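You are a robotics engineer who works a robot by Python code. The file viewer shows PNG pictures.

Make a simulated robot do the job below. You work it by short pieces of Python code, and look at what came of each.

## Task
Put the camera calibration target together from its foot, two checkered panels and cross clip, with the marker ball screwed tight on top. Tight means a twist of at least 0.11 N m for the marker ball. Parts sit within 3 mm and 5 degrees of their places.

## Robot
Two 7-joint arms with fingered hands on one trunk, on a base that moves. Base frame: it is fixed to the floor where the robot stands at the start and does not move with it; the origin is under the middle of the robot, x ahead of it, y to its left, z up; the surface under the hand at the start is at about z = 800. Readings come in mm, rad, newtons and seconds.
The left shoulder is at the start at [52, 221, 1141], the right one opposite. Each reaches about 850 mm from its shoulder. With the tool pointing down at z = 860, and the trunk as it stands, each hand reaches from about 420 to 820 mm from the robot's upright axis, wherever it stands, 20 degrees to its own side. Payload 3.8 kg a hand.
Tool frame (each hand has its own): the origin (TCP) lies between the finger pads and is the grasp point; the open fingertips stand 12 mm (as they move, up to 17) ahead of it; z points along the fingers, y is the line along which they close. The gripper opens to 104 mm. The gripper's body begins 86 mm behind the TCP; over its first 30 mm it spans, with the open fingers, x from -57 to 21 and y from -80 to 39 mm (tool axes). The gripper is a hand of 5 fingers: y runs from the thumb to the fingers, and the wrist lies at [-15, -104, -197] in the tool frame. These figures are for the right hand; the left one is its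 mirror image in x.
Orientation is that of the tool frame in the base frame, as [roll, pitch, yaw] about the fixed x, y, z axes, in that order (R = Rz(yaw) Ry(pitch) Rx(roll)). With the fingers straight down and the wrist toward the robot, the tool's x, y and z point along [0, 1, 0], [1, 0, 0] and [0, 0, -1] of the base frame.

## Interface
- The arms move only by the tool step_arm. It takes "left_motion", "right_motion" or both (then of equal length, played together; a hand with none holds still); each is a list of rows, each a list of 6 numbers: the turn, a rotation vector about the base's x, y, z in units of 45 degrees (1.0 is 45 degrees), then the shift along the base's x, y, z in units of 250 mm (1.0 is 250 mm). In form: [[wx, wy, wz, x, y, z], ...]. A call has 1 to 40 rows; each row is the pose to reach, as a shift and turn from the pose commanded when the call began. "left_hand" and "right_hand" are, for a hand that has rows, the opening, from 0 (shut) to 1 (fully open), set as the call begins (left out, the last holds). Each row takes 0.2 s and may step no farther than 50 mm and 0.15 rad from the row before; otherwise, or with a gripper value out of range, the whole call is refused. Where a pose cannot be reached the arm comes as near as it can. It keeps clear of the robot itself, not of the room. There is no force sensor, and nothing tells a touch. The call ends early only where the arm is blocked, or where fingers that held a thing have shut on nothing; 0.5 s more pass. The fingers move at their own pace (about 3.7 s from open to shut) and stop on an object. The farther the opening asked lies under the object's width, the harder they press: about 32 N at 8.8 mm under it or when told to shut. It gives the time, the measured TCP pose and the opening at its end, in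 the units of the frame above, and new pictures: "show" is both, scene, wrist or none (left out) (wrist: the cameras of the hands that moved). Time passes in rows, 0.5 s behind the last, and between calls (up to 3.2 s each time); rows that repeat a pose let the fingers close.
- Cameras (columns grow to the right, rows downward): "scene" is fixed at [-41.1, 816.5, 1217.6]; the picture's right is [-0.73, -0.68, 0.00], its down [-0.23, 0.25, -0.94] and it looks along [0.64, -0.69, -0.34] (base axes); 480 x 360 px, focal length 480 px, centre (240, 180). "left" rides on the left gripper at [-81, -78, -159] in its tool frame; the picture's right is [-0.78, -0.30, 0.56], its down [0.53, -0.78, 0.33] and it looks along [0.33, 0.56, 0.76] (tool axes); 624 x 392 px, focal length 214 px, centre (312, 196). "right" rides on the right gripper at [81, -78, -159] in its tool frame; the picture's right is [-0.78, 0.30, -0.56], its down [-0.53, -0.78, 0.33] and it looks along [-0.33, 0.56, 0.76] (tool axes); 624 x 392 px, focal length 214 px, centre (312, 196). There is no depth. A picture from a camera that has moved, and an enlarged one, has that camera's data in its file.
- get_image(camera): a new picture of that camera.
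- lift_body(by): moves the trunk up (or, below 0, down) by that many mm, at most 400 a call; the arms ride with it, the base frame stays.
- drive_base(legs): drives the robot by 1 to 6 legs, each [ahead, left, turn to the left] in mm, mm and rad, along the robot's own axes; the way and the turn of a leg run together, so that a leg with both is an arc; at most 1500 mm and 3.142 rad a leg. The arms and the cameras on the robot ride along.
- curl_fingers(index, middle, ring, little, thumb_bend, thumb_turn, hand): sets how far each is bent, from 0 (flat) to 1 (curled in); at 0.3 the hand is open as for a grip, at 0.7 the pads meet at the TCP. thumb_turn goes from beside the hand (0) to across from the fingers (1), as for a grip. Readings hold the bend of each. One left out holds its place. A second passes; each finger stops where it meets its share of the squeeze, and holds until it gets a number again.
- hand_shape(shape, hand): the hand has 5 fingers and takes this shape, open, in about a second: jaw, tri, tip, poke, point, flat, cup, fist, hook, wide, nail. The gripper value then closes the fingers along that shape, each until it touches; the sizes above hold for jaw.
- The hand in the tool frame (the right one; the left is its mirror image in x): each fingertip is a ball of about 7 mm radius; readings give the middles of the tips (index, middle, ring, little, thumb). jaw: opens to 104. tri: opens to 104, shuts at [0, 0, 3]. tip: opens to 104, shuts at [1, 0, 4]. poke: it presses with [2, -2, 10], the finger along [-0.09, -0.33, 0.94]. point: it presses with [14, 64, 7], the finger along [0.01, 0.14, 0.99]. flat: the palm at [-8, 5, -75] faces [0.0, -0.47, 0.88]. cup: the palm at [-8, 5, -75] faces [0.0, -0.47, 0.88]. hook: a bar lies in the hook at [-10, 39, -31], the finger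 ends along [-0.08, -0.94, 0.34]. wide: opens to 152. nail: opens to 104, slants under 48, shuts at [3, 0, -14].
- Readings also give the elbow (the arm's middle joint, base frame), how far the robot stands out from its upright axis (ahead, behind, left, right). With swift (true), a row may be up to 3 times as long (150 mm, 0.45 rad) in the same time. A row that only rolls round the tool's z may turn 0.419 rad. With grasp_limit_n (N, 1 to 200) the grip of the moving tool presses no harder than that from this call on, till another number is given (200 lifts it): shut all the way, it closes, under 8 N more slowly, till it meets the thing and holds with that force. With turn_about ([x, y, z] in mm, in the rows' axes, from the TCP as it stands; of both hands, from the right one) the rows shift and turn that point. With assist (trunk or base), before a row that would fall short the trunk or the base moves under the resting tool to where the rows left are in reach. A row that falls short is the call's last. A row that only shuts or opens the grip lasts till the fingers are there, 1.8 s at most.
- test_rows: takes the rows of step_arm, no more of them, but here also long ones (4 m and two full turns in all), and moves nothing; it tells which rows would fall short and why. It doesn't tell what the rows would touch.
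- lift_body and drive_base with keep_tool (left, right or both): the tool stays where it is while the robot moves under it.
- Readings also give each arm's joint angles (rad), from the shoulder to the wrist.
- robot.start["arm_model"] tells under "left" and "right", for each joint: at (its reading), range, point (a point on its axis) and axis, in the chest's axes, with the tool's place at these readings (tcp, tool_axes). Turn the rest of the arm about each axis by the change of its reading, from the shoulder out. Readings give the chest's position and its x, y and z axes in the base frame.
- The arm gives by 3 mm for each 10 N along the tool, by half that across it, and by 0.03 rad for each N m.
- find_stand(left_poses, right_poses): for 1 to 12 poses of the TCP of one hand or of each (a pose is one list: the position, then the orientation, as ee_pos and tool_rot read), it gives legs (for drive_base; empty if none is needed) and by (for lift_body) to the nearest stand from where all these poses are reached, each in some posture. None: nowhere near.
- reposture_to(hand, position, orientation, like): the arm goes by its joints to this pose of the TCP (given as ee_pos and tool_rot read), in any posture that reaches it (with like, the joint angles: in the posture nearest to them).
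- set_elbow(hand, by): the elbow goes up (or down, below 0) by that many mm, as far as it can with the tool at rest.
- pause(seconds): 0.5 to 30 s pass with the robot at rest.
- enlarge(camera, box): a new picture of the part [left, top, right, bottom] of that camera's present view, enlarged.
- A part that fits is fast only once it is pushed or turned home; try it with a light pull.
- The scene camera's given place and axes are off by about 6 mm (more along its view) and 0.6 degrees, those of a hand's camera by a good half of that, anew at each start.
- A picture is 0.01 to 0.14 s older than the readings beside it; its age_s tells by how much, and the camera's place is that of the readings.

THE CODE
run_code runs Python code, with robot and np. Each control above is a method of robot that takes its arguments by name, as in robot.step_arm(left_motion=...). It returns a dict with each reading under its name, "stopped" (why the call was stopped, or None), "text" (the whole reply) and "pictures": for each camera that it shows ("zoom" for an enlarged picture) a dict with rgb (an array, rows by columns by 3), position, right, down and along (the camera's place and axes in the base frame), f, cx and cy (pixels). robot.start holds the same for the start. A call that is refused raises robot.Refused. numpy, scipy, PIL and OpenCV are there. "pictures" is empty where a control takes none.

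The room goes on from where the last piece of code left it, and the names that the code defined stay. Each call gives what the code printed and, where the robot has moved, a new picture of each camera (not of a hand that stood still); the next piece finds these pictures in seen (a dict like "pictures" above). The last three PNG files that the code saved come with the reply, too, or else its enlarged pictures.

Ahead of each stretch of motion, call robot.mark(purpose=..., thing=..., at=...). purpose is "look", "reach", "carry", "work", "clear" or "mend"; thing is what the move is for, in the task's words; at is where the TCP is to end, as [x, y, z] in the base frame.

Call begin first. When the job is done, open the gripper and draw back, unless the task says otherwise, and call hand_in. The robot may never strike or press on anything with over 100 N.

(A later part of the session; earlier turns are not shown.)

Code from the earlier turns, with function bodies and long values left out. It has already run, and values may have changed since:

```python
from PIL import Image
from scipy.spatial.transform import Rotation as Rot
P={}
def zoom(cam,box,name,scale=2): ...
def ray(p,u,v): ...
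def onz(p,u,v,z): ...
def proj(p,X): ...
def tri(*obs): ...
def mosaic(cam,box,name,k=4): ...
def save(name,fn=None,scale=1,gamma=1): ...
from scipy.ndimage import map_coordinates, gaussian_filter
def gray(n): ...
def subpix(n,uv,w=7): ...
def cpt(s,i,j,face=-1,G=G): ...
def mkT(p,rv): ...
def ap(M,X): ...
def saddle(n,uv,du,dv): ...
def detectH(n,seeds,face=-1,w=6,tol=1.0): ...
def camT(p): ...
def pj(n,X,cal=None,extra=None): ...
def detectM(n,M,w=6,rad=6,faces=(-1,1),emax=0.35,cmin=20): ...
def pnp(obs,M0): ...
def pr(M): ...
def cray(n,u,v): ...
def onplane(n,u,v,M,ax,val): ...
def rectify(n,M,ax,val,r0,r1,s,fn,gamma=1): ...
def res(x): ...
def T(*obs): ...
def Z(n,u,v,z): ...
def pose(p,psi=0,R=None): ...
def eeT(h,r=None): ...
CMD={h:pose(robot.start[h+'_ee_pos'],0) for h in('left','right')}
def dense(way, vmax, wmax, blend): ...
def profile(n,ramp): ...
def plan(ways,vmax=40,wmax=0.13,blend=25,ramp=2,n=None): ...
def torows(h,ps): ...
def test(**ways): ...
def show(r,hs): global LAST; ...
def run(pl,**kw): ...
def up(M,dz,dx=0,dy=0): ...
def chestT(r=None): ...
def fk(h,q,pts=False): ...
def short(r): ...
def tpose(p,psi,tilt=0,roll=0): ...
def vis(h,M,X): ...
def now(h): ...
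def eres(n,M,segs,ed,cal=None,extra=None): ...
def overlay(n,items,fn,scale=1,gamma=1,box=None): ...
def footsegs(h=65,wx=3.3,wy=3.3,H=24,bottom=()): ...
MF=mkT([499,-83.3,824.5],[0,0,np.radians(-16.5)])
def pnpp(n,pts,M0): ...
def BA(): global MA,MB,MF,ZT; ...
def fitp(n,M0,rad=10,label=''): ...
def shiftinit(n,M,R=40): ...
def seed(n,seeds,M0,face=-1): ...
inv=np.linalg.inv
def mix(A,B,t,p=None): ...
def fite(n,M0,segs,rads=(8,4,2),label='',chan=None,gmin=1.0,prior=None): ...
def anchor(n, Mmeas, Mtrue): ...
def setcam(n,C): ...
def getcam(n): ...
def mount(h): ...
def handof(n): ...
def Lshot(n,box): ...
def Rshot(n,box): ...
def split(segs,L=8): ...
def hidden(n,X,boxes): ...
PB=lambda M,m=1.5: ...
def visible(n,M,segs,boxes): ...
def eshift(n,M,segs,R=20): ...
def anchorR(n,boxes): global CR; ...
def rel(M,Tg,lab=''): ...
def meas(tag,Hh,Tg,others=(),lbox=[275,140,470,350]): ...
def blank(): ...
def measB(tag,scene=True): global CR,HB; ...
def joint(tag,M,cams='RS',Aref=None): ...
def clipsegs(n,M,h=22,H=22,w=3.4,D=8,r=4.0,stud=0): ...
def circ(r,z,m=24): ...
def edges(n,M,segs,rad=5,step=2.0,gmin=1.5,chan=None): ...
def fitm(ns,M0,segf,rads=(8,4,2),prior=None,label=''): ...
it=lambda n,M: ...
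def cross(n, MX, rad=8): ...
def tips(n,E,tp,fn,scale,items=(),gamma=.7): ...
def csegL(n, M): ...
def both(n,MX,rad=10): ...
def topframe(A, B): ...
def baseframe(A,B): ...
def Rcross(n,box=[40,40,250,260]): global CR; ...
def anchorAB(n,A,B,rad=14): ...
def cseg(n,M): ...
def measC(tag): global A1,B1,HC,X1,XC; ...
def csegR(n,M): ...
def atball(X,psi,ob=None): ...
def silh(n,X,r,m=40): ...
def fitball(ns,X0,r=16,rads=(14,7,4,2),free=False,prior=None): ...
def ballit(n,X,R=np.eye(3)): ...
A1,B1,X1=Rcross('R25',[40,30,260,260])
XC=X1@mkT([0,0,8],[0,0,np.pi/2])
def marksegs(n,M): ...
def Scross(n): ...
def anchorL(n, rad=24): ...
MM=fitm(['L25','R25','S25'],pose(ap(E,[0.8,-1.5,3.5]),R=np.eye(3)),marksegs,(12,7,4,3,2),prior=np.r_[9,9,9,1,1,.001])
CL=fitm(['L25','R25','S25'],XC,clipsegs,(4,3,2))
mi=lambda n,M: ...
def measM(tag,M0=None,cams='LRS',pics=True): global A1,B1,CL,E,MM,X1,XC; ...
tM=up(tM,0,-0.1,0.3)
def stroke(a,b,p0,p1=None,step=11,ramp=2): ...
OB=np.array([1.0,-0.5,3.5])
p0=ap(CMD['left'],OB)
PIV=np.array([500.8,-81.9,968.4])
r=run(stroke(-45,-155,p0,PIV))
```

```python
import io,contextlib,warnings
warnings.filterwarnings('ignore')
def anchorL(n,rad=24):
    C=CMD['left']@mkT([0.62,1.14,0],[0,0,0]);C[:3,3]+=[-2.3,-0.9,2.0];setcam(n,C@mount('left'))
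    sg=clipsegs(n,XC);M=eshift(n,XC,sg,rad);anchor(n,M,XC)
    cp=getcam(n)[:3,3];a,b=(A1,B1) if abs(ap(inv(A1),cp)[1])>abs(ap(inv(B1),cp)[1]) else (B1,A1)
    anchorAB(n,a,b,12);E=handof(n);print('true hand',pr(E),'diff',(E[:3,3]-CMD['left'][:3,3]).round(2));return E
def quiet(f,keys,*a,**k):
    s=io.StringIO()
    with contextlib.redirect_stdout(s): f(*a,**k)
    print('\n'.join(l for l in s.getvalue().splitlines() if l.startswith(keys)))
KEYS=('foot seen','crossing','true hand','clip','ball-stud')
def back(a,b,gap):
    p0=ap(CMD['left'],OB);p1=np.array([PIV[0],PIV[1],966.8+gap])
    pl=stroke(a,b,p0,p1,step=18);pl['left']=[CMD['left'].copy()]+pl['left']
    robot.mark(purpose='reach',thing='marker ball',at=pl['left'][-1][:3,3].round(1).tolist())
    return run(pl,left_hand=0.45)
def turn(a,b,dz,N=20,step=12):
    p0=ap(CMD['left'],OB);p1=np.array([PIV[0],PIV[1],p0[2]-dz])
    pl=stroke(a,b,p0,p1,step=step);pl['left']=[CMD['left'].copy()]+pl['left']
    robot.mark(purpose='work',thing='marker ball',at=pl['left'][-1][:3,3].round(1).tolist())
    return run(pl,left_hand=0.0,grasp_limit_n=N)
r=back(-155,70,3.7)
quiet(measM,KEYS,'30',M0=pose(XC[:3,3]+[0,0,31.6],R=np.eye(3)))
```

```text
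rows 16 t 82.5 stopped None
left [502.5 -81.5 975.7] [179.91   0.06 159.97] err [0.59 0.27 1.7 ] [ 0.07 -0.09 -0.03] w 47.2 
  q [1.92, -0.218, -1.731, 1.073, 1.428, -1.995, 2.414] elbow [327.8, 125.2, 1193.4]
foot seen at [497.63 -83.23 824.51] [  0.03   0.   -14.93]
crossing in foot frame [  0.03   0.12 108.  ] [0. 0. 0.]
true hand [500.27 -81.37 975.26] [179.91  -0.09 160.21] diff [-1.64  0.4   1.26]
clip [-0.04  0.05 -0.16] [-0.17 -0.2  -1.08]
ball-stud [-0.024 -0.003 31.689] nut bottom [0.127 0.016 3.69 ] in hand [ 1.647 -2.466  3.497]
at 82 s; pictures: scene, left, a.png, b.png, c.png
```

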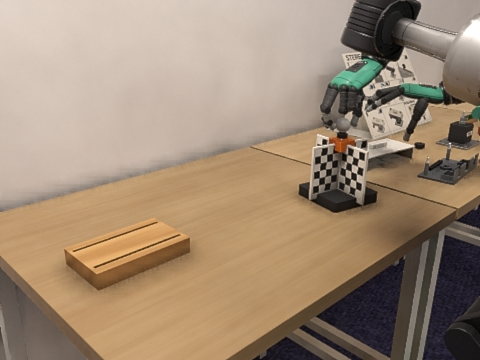

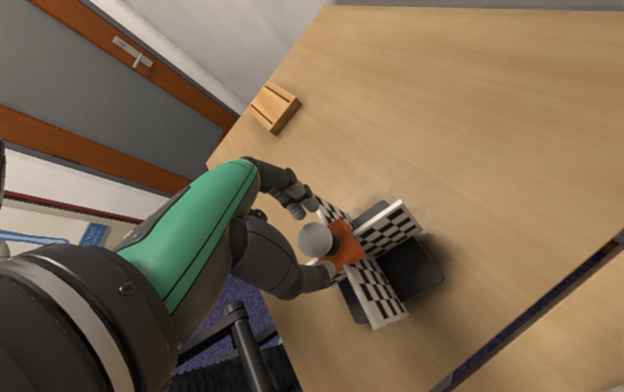

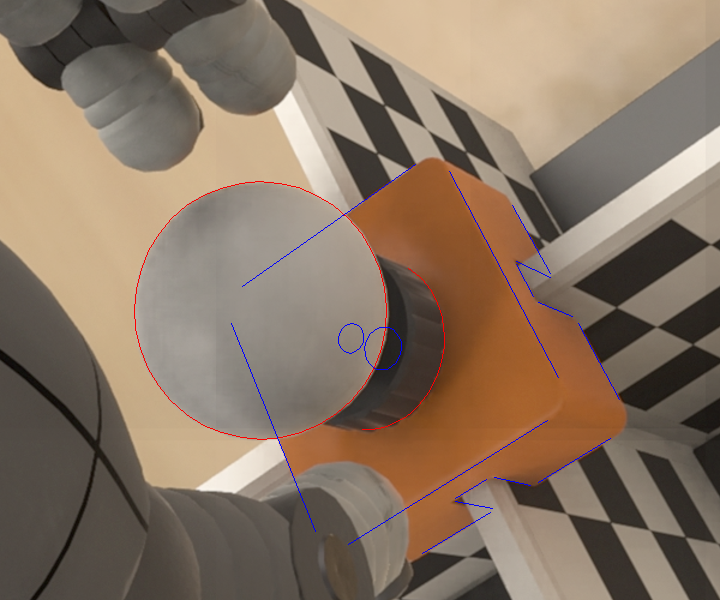

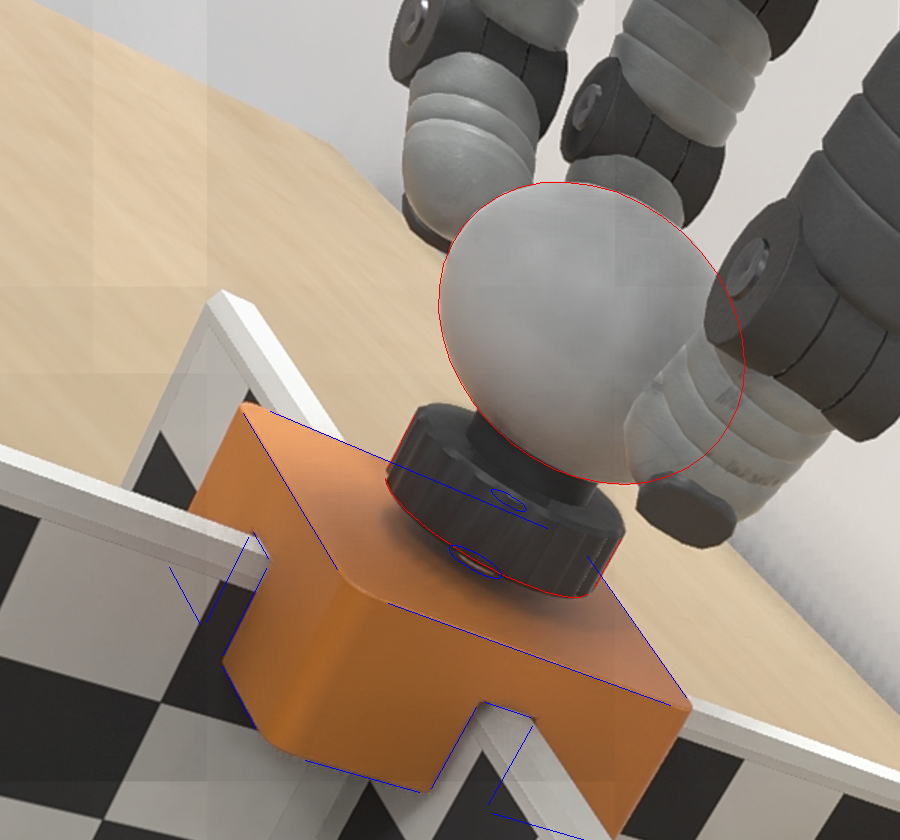

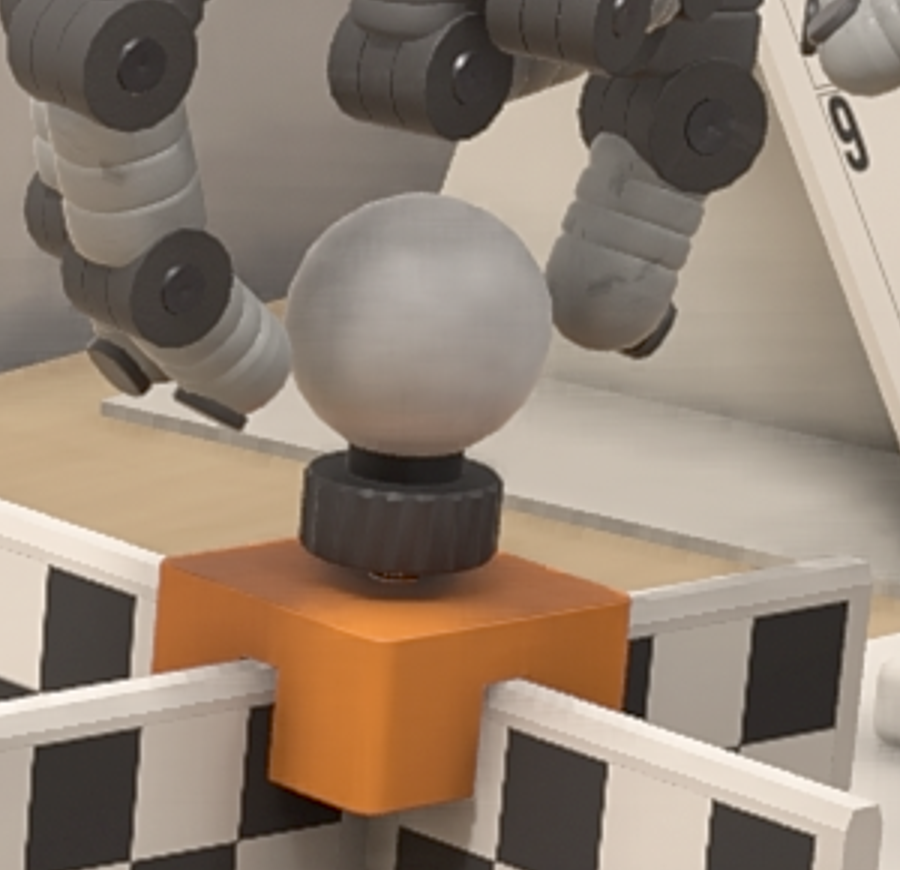

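```python
PIV[:2]=[500.5,-82.4]
gap=MM[2,3]-CL[2,3]-28
def footS(n):
    # the foot's pose as the fixed scene camera sees it
    p=dict(P[n]);p['dx']=None;P['tmp']=p
    with contextlib.redirect_stdout(io.StringIO()): A,B=both('tmp',MF,8)
    F=baseframe(A,B);print('foot by scene',pr(F));return F
F0=footS('S30')
for k in(31,32,33):
    r=turn(70,-155,0.9)
    if r['stopped']: break
    r=back(-155,70,gap-0.625)
    if r['stopped']: break
    quiet(measM,KEYS,str(k),M0=pose(XC[:3,3]+[0,0,28+gap-.7],R=np.eye(3)));F=footS('S%d'%k)
    g=MM[2,3]-CL[2,3]-28;ok=abs(gap-g-0.625)<0.2 and Rot.from_matrix(F[:3,:3]@F0[:3,:3].T).magnitude()<0.02 and abs(CL[2,3]-940.1)<.6;gap=g;print('gap',gap,ok)
    if not ok: break
```

```text
foot by scene [497.3  -83.72 824.26] [  0.01   0.05 -15.11]
rows 22 t 88.8 stopped None
left [498.8 -82.5 974.6] [-179.91   -0.11  -64.86] err [-0.82 -0.79  1.5 ] [-0.07 -0.13  0.14] w 21.9 
  q [1.742, -0.162, -1.471, 0.567, 2.119, -1.868, -1.859] elbow [337.2, 143.7, 1151.6]
rows 16 t 93.5 stopped None
left [502.1 -81.1 974.6] [179.91   0.11 160.03] err [0.49 1.17 1.24] [ 0.05 -0.14  0.03] w 47.0 
  q [1.932, -0.222, -1.751, 1.075, 1.449, -1.983, 2.421] elbow [328.3, 129.0, 1194.8]
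foot seen at [497.73 -83.38 824.15] [ -0.    -0.   -15.04]
crossing in foot frame [  0.11  -0.11 108.  ] [-0.  0.  0.]
true hand [500.4  -81.04 973.85] [179.78   0.03 160.47] diff [-1.21  1.23  0.48]
clip [-0.    0.07 -0.2 ] [-0.13 -0.18 -0.97]
ball-stud [-0.034 -0.016 31.143] nut bottom [0.114 0.103 3.143] in hand [ 1.595 -3.01   2.662]
foot by scene [498.06 -83.21 824.28] [  0.01  -0.02 -15.17]
gap 3.1427905230476654 True
rows 22 t 99.5 stopped None
left [498.3 -81.6 973.8] [179.85  -0.06 -64.86] err [-1.32  0.11  1.34] [-0.11  0.11  0.14] w 22.0 
  q [1.756, -0.162, -1.517, 0.56, 2.166, -1.859, -1.869] elbow [333.6, 145.1, 1151.9]
rows 16 t 104.8 stopped None
left [501.3 -82.2 975.7] [179.85   0.17 159.8 ] err [-0.31  0.07  2.88] [ 0.08 -0.21 -0.2 ] w 46.4 
  q [1.913, -0.218, -1.724, 1.077, 1.417, -1.997, 2.416] elbow [328.8, 129.4, 1189.9]
foot seen at [497.97 -83.04 824.34] [ -0.01  -0.   -14.92]
crossing in foot frame [  1.08   0.38 108.  ] [ 0.  0. -0.]
true hand [499.99 -81.96 974.06] [179.9    0.02 160.21] diff [-1.62  0.31  1.24]
clip [ 0.2  -0.04 -0.14] [-0.16 -0.15 -0.54]
ball-stud [-0.015 -0.036 30.51 ] nut bottom [-0.052 -0.023  2.51 ] in hand [ 0.471 -1.252  3.457]
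foot by scene [497.62 -83.53 824.27] [ -0.     0.05 -15.23]
gap 2.5102816947174915 True
rows 22 t 110.6 stopped None
left [497.7 -82.4 973.8] [179.62  -0.06 -64.92] err [-1.92 -0.69  1.88] [-0.21  0.32  0.08] w 22.7 
  q [1.742, -0.164, -1.482, 0.562, 2.135, -1.868, -1.862] elbow [335.0, 145.7, 1150.5]
rows 16 t 115.3 stopped None
left [500.7 -82.2 973.4] [179.97  -0.06 160.03] err [-0.91  0.07  1.21] [0.05 0.04 0.03] w 46.2 
  q [1.911, -0.218, -1.726, 1.075, 1.421, -1.998, 2.419] elbow [327.3, 126.7, 1189.0]
foot seen at [497.93 -83.3  824.28] [  0.01  -0.   -14.93]
crossing in foot frame [ -0.18  -0.02 108.  ] [0. 0. 0.]
true hand [499.5  -81.43 972.95] [179.98  -0.21 160.51] diff [-2.11  0.84  0.76]
clip [ 0.05 -0.01 -0.17] [-0.17 -0.2  -0.91]
ball-stud [-0.003  0.05  29.817] nut bottom [0.202 0.156 1.817] in hand [ 1.094 -2.145  3.069]
foot by scene [497.18 -83.16 824.5 ] [ -0.04   0.02 -15.2 ]
gap 1.8165523067940512 True
at 115 s; pictures: scene, a.png, b.png, c.png
```

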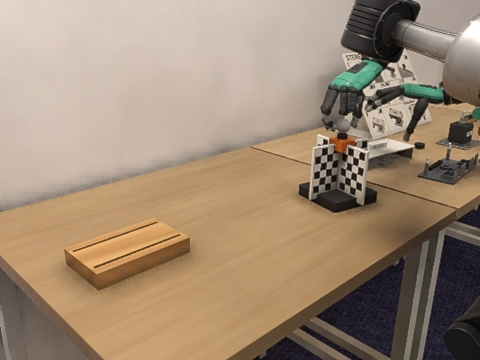

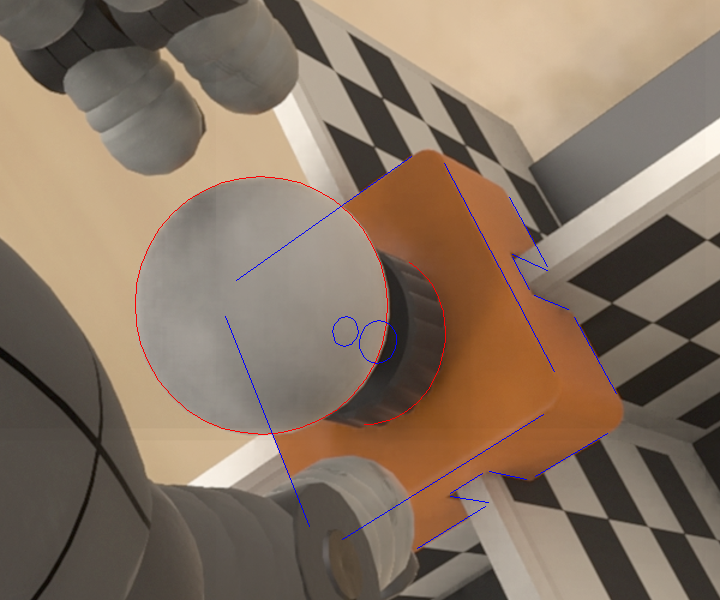

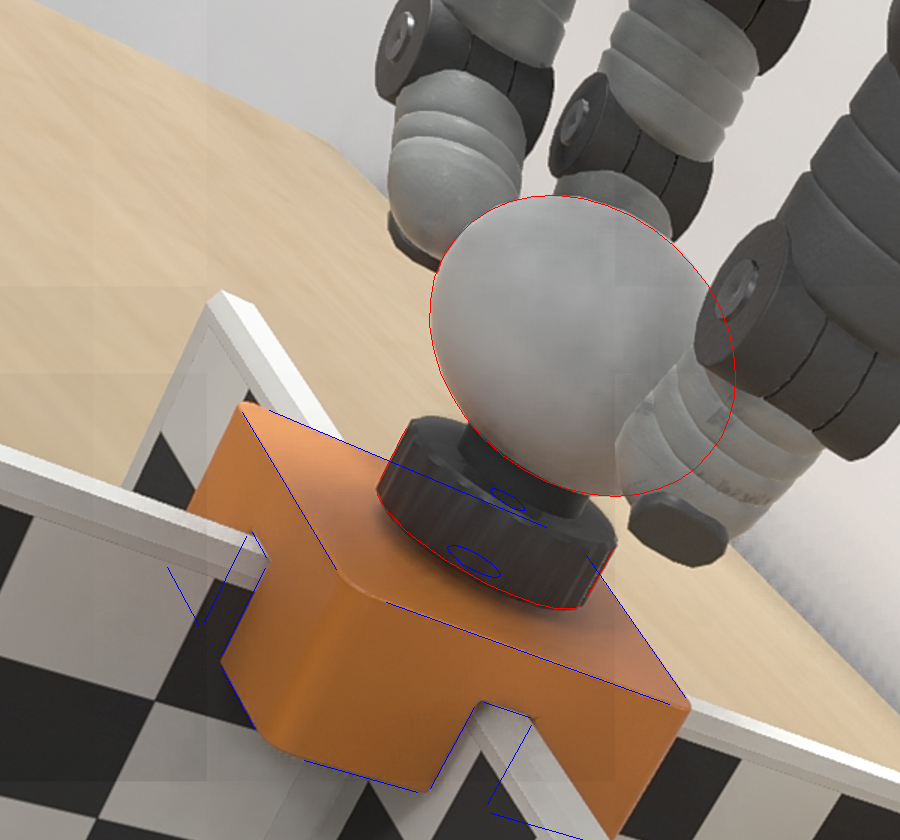

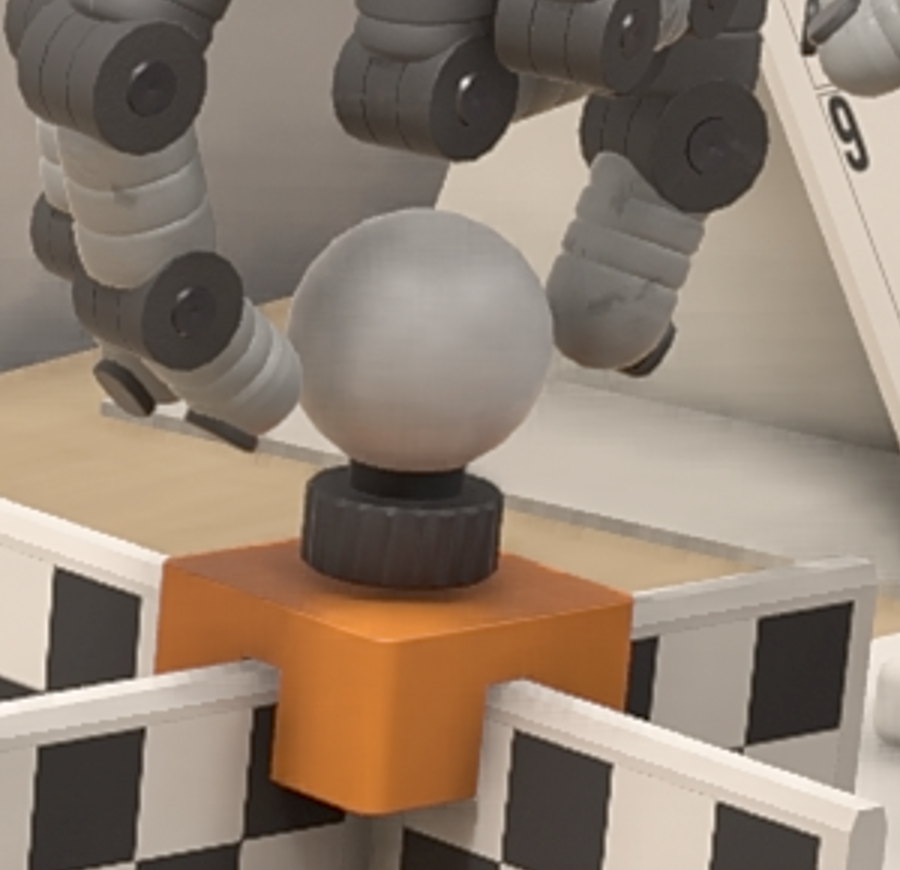

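```python
for k in(34,35):
    r=turn(70,-155,0.9)
    if r['stopped']: break
    r=back(-155,70,gap-0.625)
    if r['stopped']: break
    quiet(measM,KEYS,str(k),M0=pose(XC[:3,3]+[0,0,28+gap-.7],R=np.eye(3)));F=footS('S%d'%k)
    g=MM[2,3]-CL[2,3]-28;ok=abs(gap-g-0.625)<0.2 and Rot.from_matrix(F[:3,:3]@F0[:3,:3].T).magnitude()<0.02 and abs(CL[2,3]-940.1)<.6;gap=g;print('gap',gap,ok)
    if not ok: break
```

```text
rows 22 t 121.8 stopped None
left [499.9 -80.6 973.2] [179.85   0.23 -64.92] err [0.28 1.11 1.91] [0.14 0.23 0.08] w 21.9 
  q [1.747, -0.176, -1.491, 0.538, 2.136, -1.874, -1.876] elbow [334.0, 144.3, 1150.9]
rows 16 t 126.5 stopped None
left [501.1 -80.8 972.3] [179.97   0.06 159.97] err [-0.51  1.47  0.81] [ 0.01 -0.07 -0.03] w 46.2 
  q [1.927, -0.216, -1.745, 1.082, 1.44, -1.983, 2.419] elbow [324.8, 127.1, 1192.1]
foot seen at [497.84 -83.14 824.13] [ -0.     0.01 -14.91]
crossing in foot frame [  0.73   0.94 108.  ] [-0.  0.  0.]
true hand [500.28 -80.52 971.43] [179.86  -0.04 160.21] diff [-1.34  1.76 -0.07]
clip [-0.03  0.08 -0.15] [-0.17 -0.1  -0.93]
ball-stud [-0.007 -0.008 29.181] nut bottom [0.107 0.109 1.181] in hand [ 0.74  -2.387  2.161]
foot by scene [499.02 -83.18 824.17] [  0.09  -0.01 -15.07]
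gap 1.1809535491127008 True
rows 22 t 132.4 stopped None
left [499.2 -80.6 972.6] [179.56  -0.29 -64.86] err [-0.42  1.11  2.01] [-0.44  0.27  0.14] w 21.3 
  q [1.735, -0.157, -1.459, 0.569, 2.112, -1.869, -1.862] elbow [334.7, 146.3, 1147.6]
rows 16 t 137.2 stopped None
left [501.6 -82.4 971.9] [-179.79    0.    159.8 ] err [-0.01 -0.13  1.04] [-0.19  0.07 -0.2 ] w 46.4 
  q [1.895, -0.216, -1.71, 1.075, 1.396, -2.004, 2.412] elbow [322.7, 129.5, 1186.8]
foot seen at [498.03 -83.4  824.34] [  0.01  -0.02 -14.8 ]
crossing in foot frame [  0.82   0.52 108.  ] [-0.  0. -0.]
true hand [500.22 -81.91 971.6 ] [-179.83   -0.13  160.12] diff [-1.39  0.36  0.74]
clip [ 0.02  0.14 -0.16] [-0.18 -0.16 -0.89]
ball-stud [-0.018 -0.03  28.519] nut bottom [ 0.064 -0.073  0.519] in hand [ 1.103 -1.425  3.012]
foot by scene [497.85 -82.57 824.59] [ -0.09  -0.09 -15.02]
gap 0.5190156286788579 True
at 137 s; pictures: scene, a.png, b.png, c.png
```

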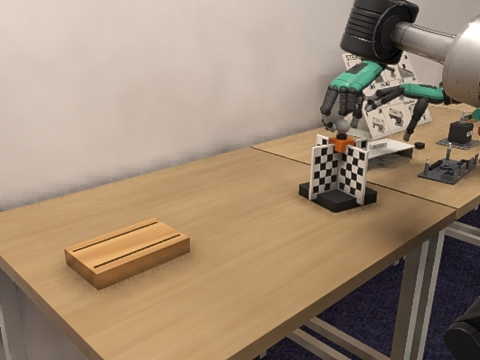

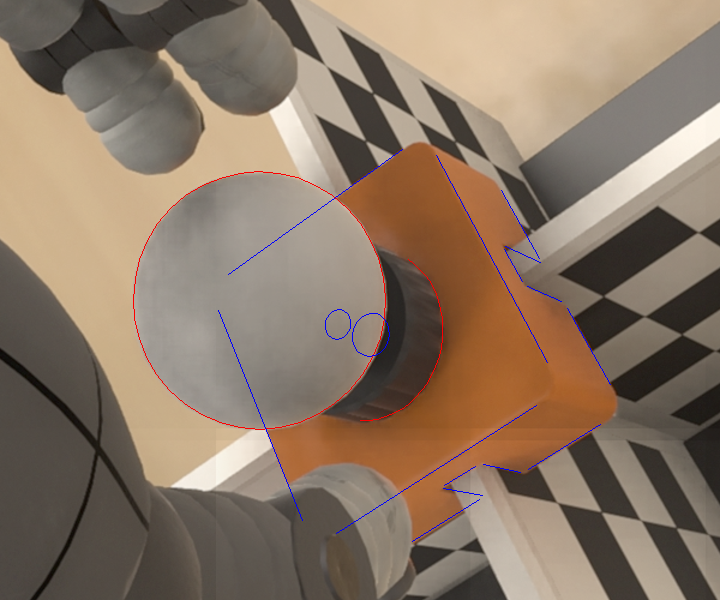

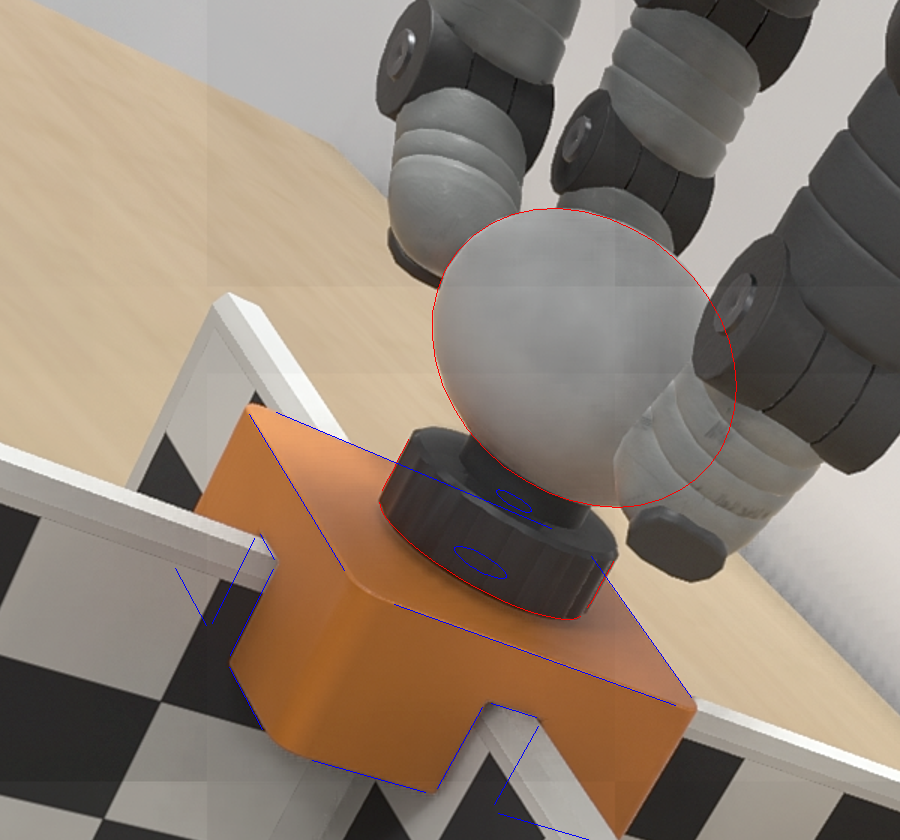

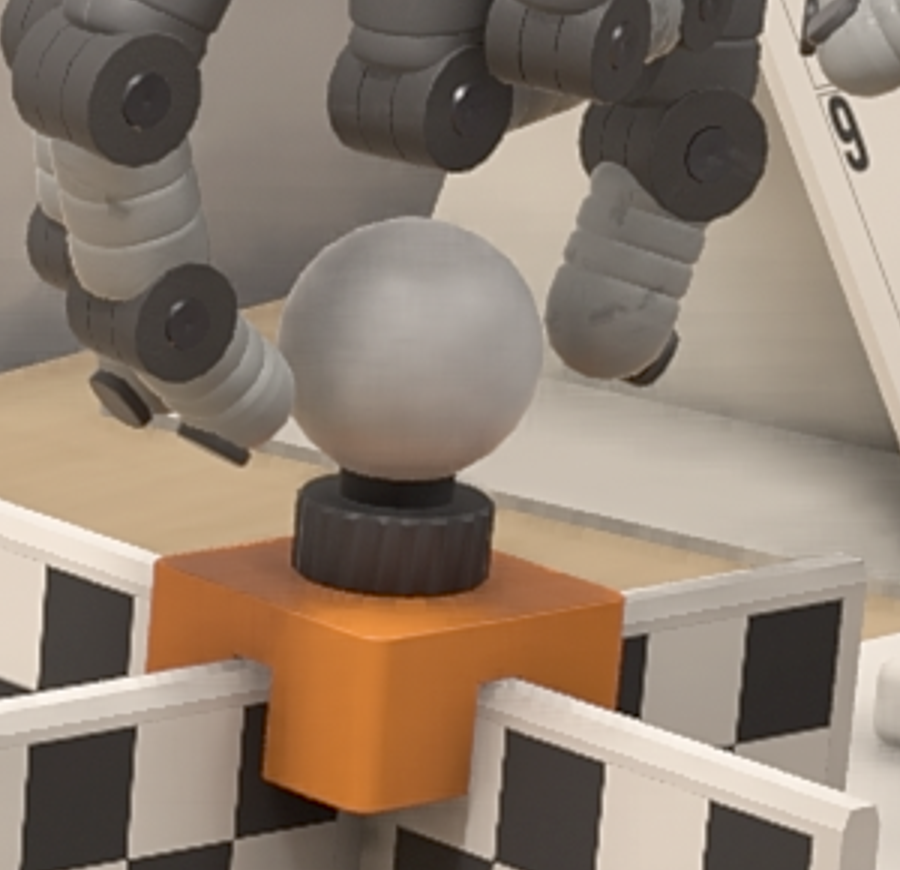

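```python
def knurl(n,X,N=None,plot=False):
    cp=getcam(n)[:3,3]-X;a0=np.arctan2(cp[1],cp[0]);a=a0+np.radians(np.arange(-50,50,.25))
    prof=np.mean([map_coordinates(gray(n),(pj(n,X+np.c_[11.8*np.cos(a),11.8*np.sin(a),np.full(len(a),z)])-.5)[:,::-1].T,order=1) for z in np.arange(-26,-19.9,.25)],0)
    prof=np.log(prof);prof=(prof-gaussian_filter(prof,30))*np.hanning(len(a))**.5
    if N is None: return {k:round(float(abs(prof@np.exp(-1j*k*a))),1) for k in range(14,40,2)}
    c=prof@np.exp(-1j*N*a);return round(float((-np.degrees(np.angle(c))/N)%(360/N)),2),round(float(abs(c)),1)
for k in 'LRS': print(k,knurl(k+'35',MM[:3,3]))
r=turn(70,-15,0.8,N=14,step=10);PSI=-15;print(r['left_fingertips'])
quiet(measM,KEYS,'36',M0=pose(XC[:3,3]+[0,0,28.2],R=np.eye(3)),cams='LR')
for k in 'LR': print(k,knurl(k+'36',MM[:3,3]))
```

```text
L {14: 2.5, 16: 3.6, 18: 1.4, 20: 3.5, 22: 4.0, 24: 0.9, 26: 2.1, 28: 2.0, 30: 1.3, 32: 1.0, 34: 0.4, 36: 1.5, 38: 1.8}
R {14: 0.6, 16: 1.0, 18: 1.5, 20: 1.5, 22: 1.8, 24: 2.8, 26: 3.0, 28: 1.5, 30: 0.4, 32: 0.6, 34: 0.7, 36: 1.4, 38: 1.2}
S {14: 1.6, 16: 2.4, 18: 2.9, 20: 3.2, 22: 3.0, 24: 2.4, 26: 1.6, 28: 1.3, 30: 0.7, 32: 1.1, 34: 1.7, 36: 1.7, 38: 1.5}
rows 12 t 141.1 stopped None
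left [500.9 -83.  972.5] [-179.91   -0.34   75.06] err [0.18 0.5  2.44] [ 0.36 -0.    0.06] w 23.1 
  q [1.892, 0.298, -1.662, 1.765, 1.103, -1.295, 1.302] elbow [337.5, 279.0, 1185.9]
[[-8.0, 16.8, 3.8], [9.7, 17.0, 4.0], [24.6, -4.7, -65.1], [36.6, -5.8, -69.4], [-1.5, -22.8, 2.6]]
foot seen at [497.89 -83.21 824.06] [ -0.     0.02 -15.09]
crossing in foot frame [ -0.1    0.23 108.  ] [ 0.  0. -0.]
true hand [500.44 -83.74 970.55] [179.99  -0.45  75.38] diff [-0.28 -0.24  0.49]
clip [ 0.01  0.03 -0.15] [-0.07 -0.21 -1.16]
ball-stud [-0.114 -0.054 28.357] nut bottom [-0.044  0.025  0.357] in hand [ 0.019 -2.811  2.105]
L {14: 2.8, 16: 2.9, 18: 2.0, 20: 5.0, 22: 5.6, 24: 2.1, 26: 2.5, 28: 2.6, 30: 0.6, 32: 0.4, 34: 0.3, 36: 1.3, 38: 1.9}
R {14: 1.8, 16: 0.9, 18: 0.6, 20: 0.7, 22: 0.5, 24: 1.2, 26: 1.0, 28: 0.3, 30: 0.4, 32: 0.7, 34: 0.5, 36: 0.2, 38: 0.3}
at 141 s; pictures: scene, left, a.png, b.png, c.png
```

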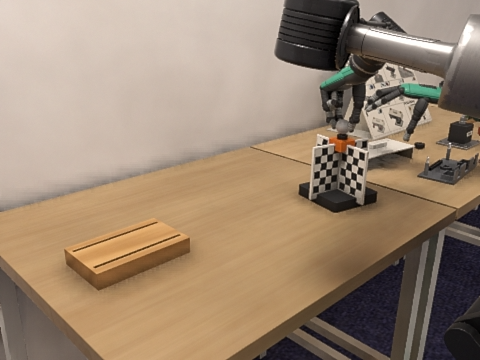

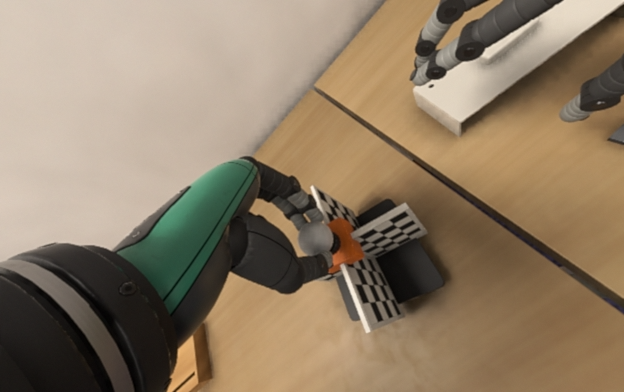

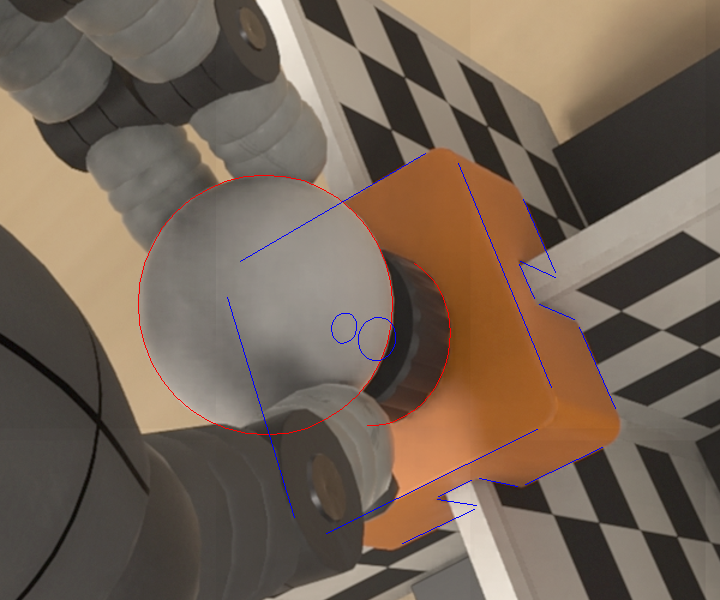

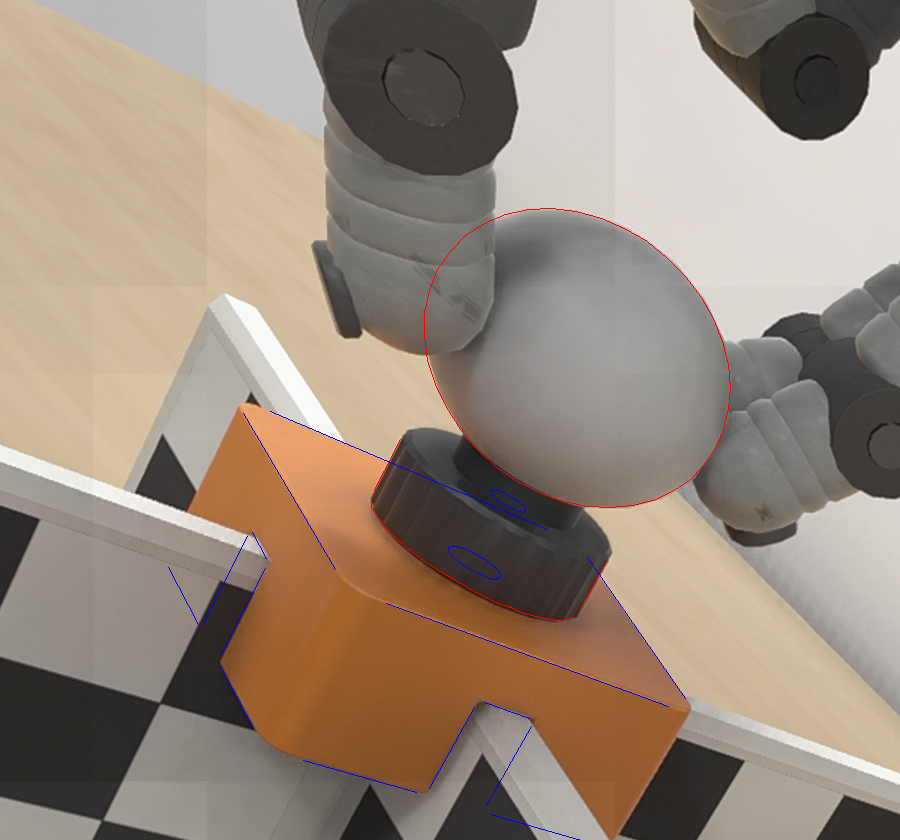

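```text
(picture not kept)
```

```python
BX={'36':MM[:3,3].copy()};PS={'36':-15}
def strip(n,X,a0,span=60):
    a=np.radians(a0+np.arange(-span,span,.1));rows=[]
    for rr,z in [(r_,-18) for r_ in np.arange(10,11.2,.1)]+[(11.2+t*.7,-18-t*.7) for t in np.arange(0,1,.1)]+[(11.9,z) for z in np.arange(-18.7,-29,-.1)]:
        rows.append(map_coordinates(gray(n),(pj(n,X+np.c_[rr*np.cos(a),rr*np.sin(a),np.full(len(a),z)])-.5)[:,::-1].T,order=3))
    return np.array(rows)
def sheet(tags,fn='c'):
    ims=[]
    for cam in 'LR':
        for t in tags:
            s=strip(cam+t,BX[t],PS[t]-134+10 if cam=='L' else -135);m=np.median(s[30:100]);ims+=[np.clip((s-m)*5+120,0,255),np.full((4,s.shape[1]),255)]
    Image.fromarray(np.vstack(ims).astype(np.uint8)).save(fn+'.png')
def shiftof(cam,t0,t1):
    pr_=[]
    for t in(t0,t1):
        s=np.log(strip(cam+t,BX[t],PS[t]-134+10 if cam=='L' else -135,50)[35:95].mean(0));pr_.append(gaussian_filter(s,4)-gaussian_filter(s,80))
    sh=np.arange(-300,301);c=np.array([np.corrcoef(pr_[0][max(0,-k):len(pr_[0])-max(0,k)],pr_[1][max(0,k):len(pr_[0])-max(0,-k)])[0,1] for k in sh])
    pk=[i for i in range(1,len(c)-1) if c[i]>c[i-1] and c[i]>c[i+1] and c[i]>.2];return [(float(sh[i]/10),round(float(c[i]),2)) for i in pk]
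def more(d,tag,prev,step=6,**kw):
    global PSI
    p0=ap(CMD['left'],OB);robot.mark(purpose='work',thing='marker ball',at=CMD['left'][:3,3].round(1).tolist())
    r=run(stroke(PSI,PSI-d,p0,step=step,ramp=1),**kw);PSI-=d;print(r['left_fingertips'])
    look(tag,prev)
def look(tag,prev):
    quiet(measM,KEYS,tag,M0=pose(XC[:3,3]+[0,0,28.1],R=np.eye(3)),cams='LR');BX[tag]=MM[:3,3].copy();PS[tag]=PSI
    print('slip in hand',shiftof('L',prev,tag),'\nturn in room',shiftof('R',prev,tag))
more(20,'37','36');sheet(['36','37'])
```

```text
rows 5 t 142.9 stopped None
left [500.4 -83.1 972.4] [179.74  -0.06  55.52] err [0.06 0.41 2.34] [-0.1  -0.25  0.52] w 23.1 
  q [1.866, 0.391, -1.644, 1.78, 1.199, -1.086, 0.916] elbow [334.4, 306.9, 1179.9]
[[-8.0, 16.8, 3.8], [9.7, 17.0, 4.0], [25.0, -4.0, -66.4], [37.4, -6.0, -71.1], [-1.5, -22.8, 2.6]]
foot seen at [497.85 -82.98 824.26] [ -0.05  -0.02 -14.93]
crossing in foot frame [ -0.08   0.14 108.  ] [ 0.  0. -0.]
true hand [499.96 -84.36 970.44] [179.76  -0.16  55.85] diff [-0.37 -0.85  0.39]
clip [ 0.    0.09 -0.12] [-0.33 -0.13 -1.13]
ball-stud [-0.071  0.088 28.288] nut bottom [-0.013  0.077  0.288] in hand [-0.092 -2.663  2.037]
slip in hand [(-14.3, 0.71), (3.2, 0.95), (20.7, 0.55)] 
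turn in room [(-22.3, 0.24), (-16.2, 0.65), (1.2, 0.6)]
at 143 s; pictures: scene, left, a.png, b.png, c.png
```

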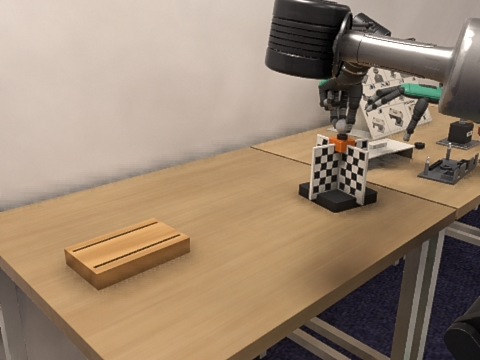

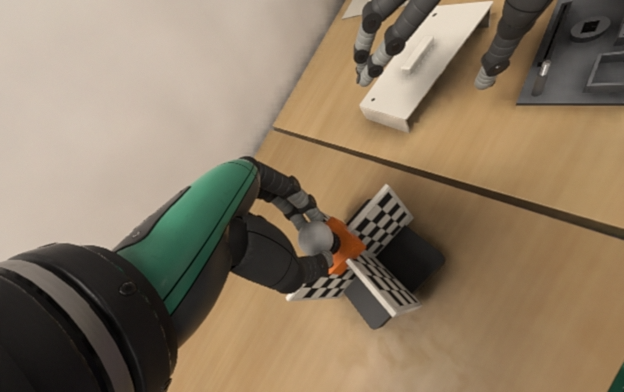

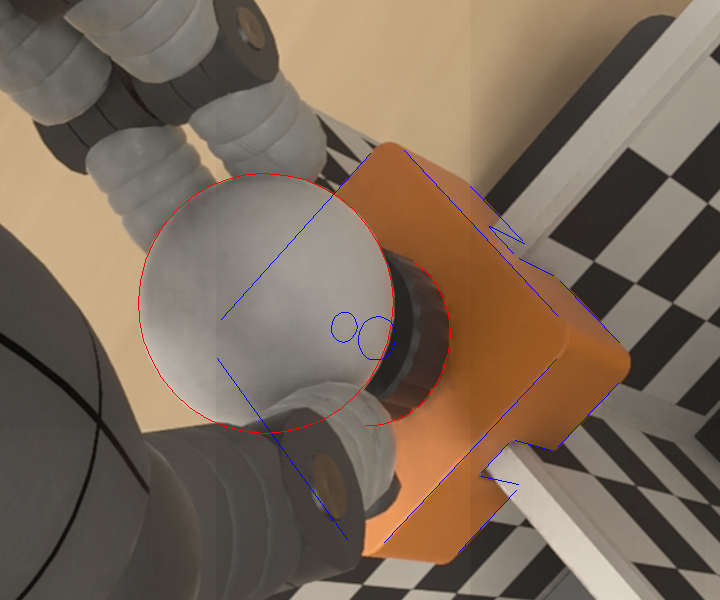

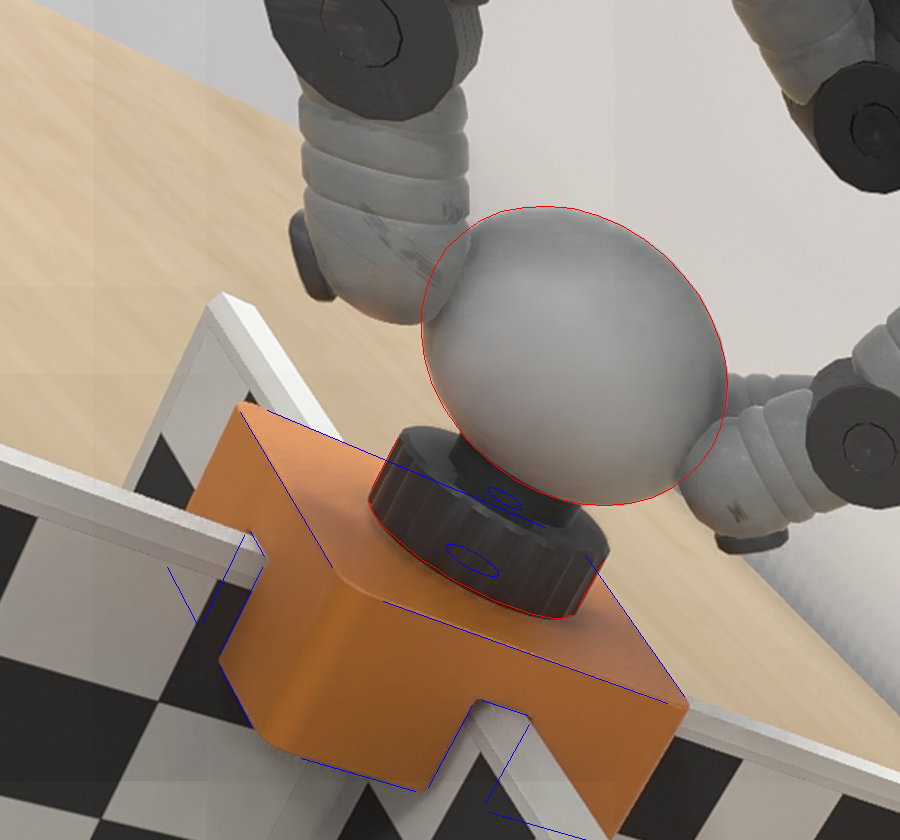

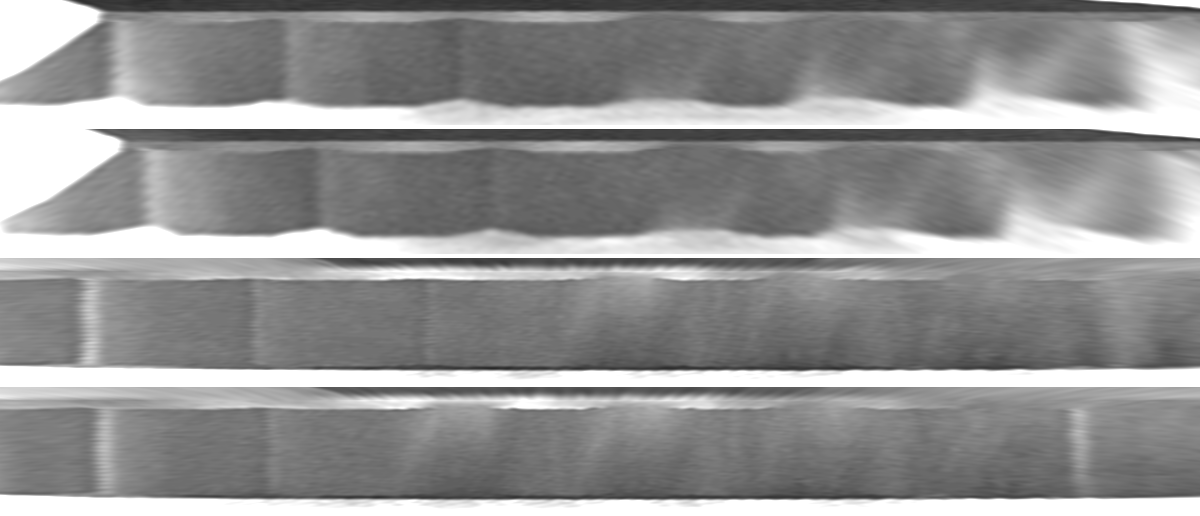

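```python
more(9,'38','37');blank();Image.new('RGB',(8,8)).save('b.png');sheet(['36','37','38'])
```

```text
rows 2 t 143.7 stopped None
left [500.2 -82.2 971.7] [179.91  -0.17  46.52] err [0.03 1.27 1.64] [ 0.06 -0.18  0.52] w 22.9 
  q [1.843, 0.415, -1.623, 1.758, 1.281, -1.023, 0.698] elbow [330.7, 314.2, 1170.4]
[[-7.8, 17.8, 3.9], [9.7, 17.0, 4.0], [25.0, -4.0, -66.4], [37.4, -6.0, -71.1], [-2.9, -22.7, 2.7]]
foot seen at [497.89 -83.33 824.24] [  0.02  -0.02 -14.94]
crossing in foot frame [ -0.19   0.23 108.  ] [-0.  0. -0.]
true hand [499.81 -83.88 970.29] [179.93  -0.27  46.93] diff [-0.35 -0.41  0.24]
clip [ 0.05  0.09 -0.13] [-0.4  -0.23 -1.24]
ball-stud [-0.057  0.048 28.294] nut bottom [-0.056 -0.028  0.294] in hand [-0.708 -2.305  1.888]
slip in hand [(-27.6, 0.29), (-10.5, 0.69), (6.8, 0.91), (24.2, 0.35)] 
turn in room [(-1.8, 0.94), (15.8, 0.32), (28.8, 0.46)]
at 144 s; pictures: scene, left, a.png, b.png, c.png
```

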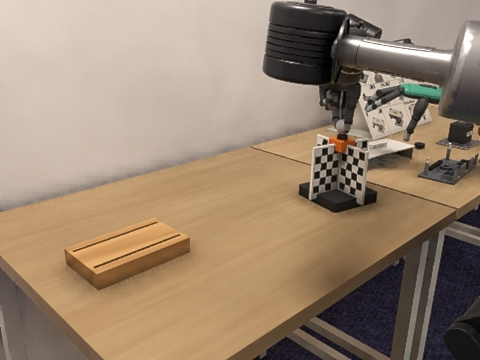

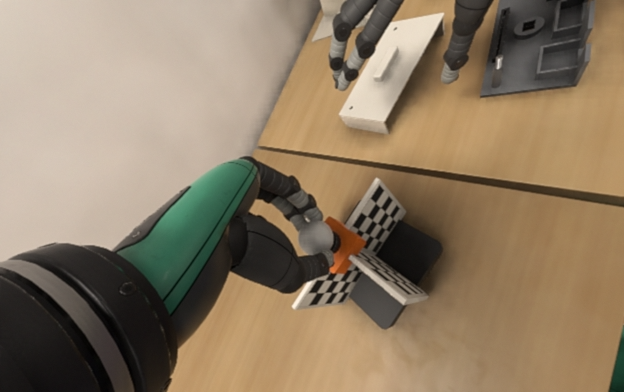

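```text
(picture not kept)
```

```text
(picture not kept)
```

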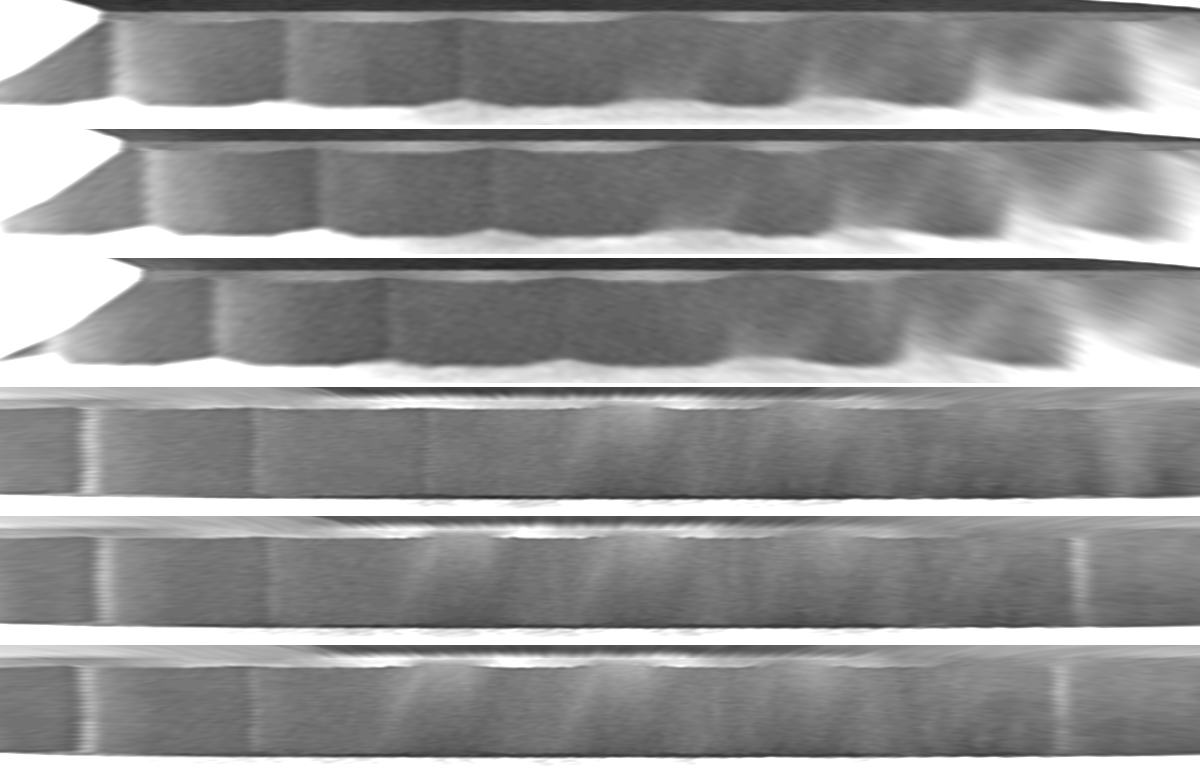

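```python
more(12,'39','38');sheet(['37','38','39'])
```

```text
rows 2 t 144.6 stopped None
left [500.2 -83.7 972. ] [179.91  -0.11  34.15] err [ 0.25 -0.33  1.94] [-0.01 -0.15  0.15] w 20.1 
  q [1.813, 0.429, -1.6, 1.705, 1.436, -0.955, 0.37] elbow [330.4, 314.5, 1166.5]
[[-9.7, 15.7, 4.4], [8.4, 11.4, 3.6], [25.0, -4.0, -66.4], [37.4, -6.0, -71.1], [10.8, -16.3, -0.3]]
foot seen at [497.81 -82.75 826.06] [  1.13  -1.3  -14.7 ]
crossing in foot frame [ -1.62  -0.51 107.99] [ 0.  0. -0.]
true hand [503.6  -83.94 969.02] [-179.86    1.52   34.28] diff [ 3.65 -0.57 -1.03]
clip [-0.26  0.34  0.27] [-1.57 -1.71 -0.76]
ball-stud [-0.896 -0.548 28.308] nut bottom [-0.117 -0.057  0.323] in hand [-7.19  -4.849  0.418]
slip in hand [(-27.0, 0.66), (-9.6, 0.8), (7.4, 0.37)] 
turn in room [(-28.8, 0.48), (-15.9, 0.26), (1.5, 0.93)]
at 145 s; pictures: scene, left, a.png, b.png, c.png
```

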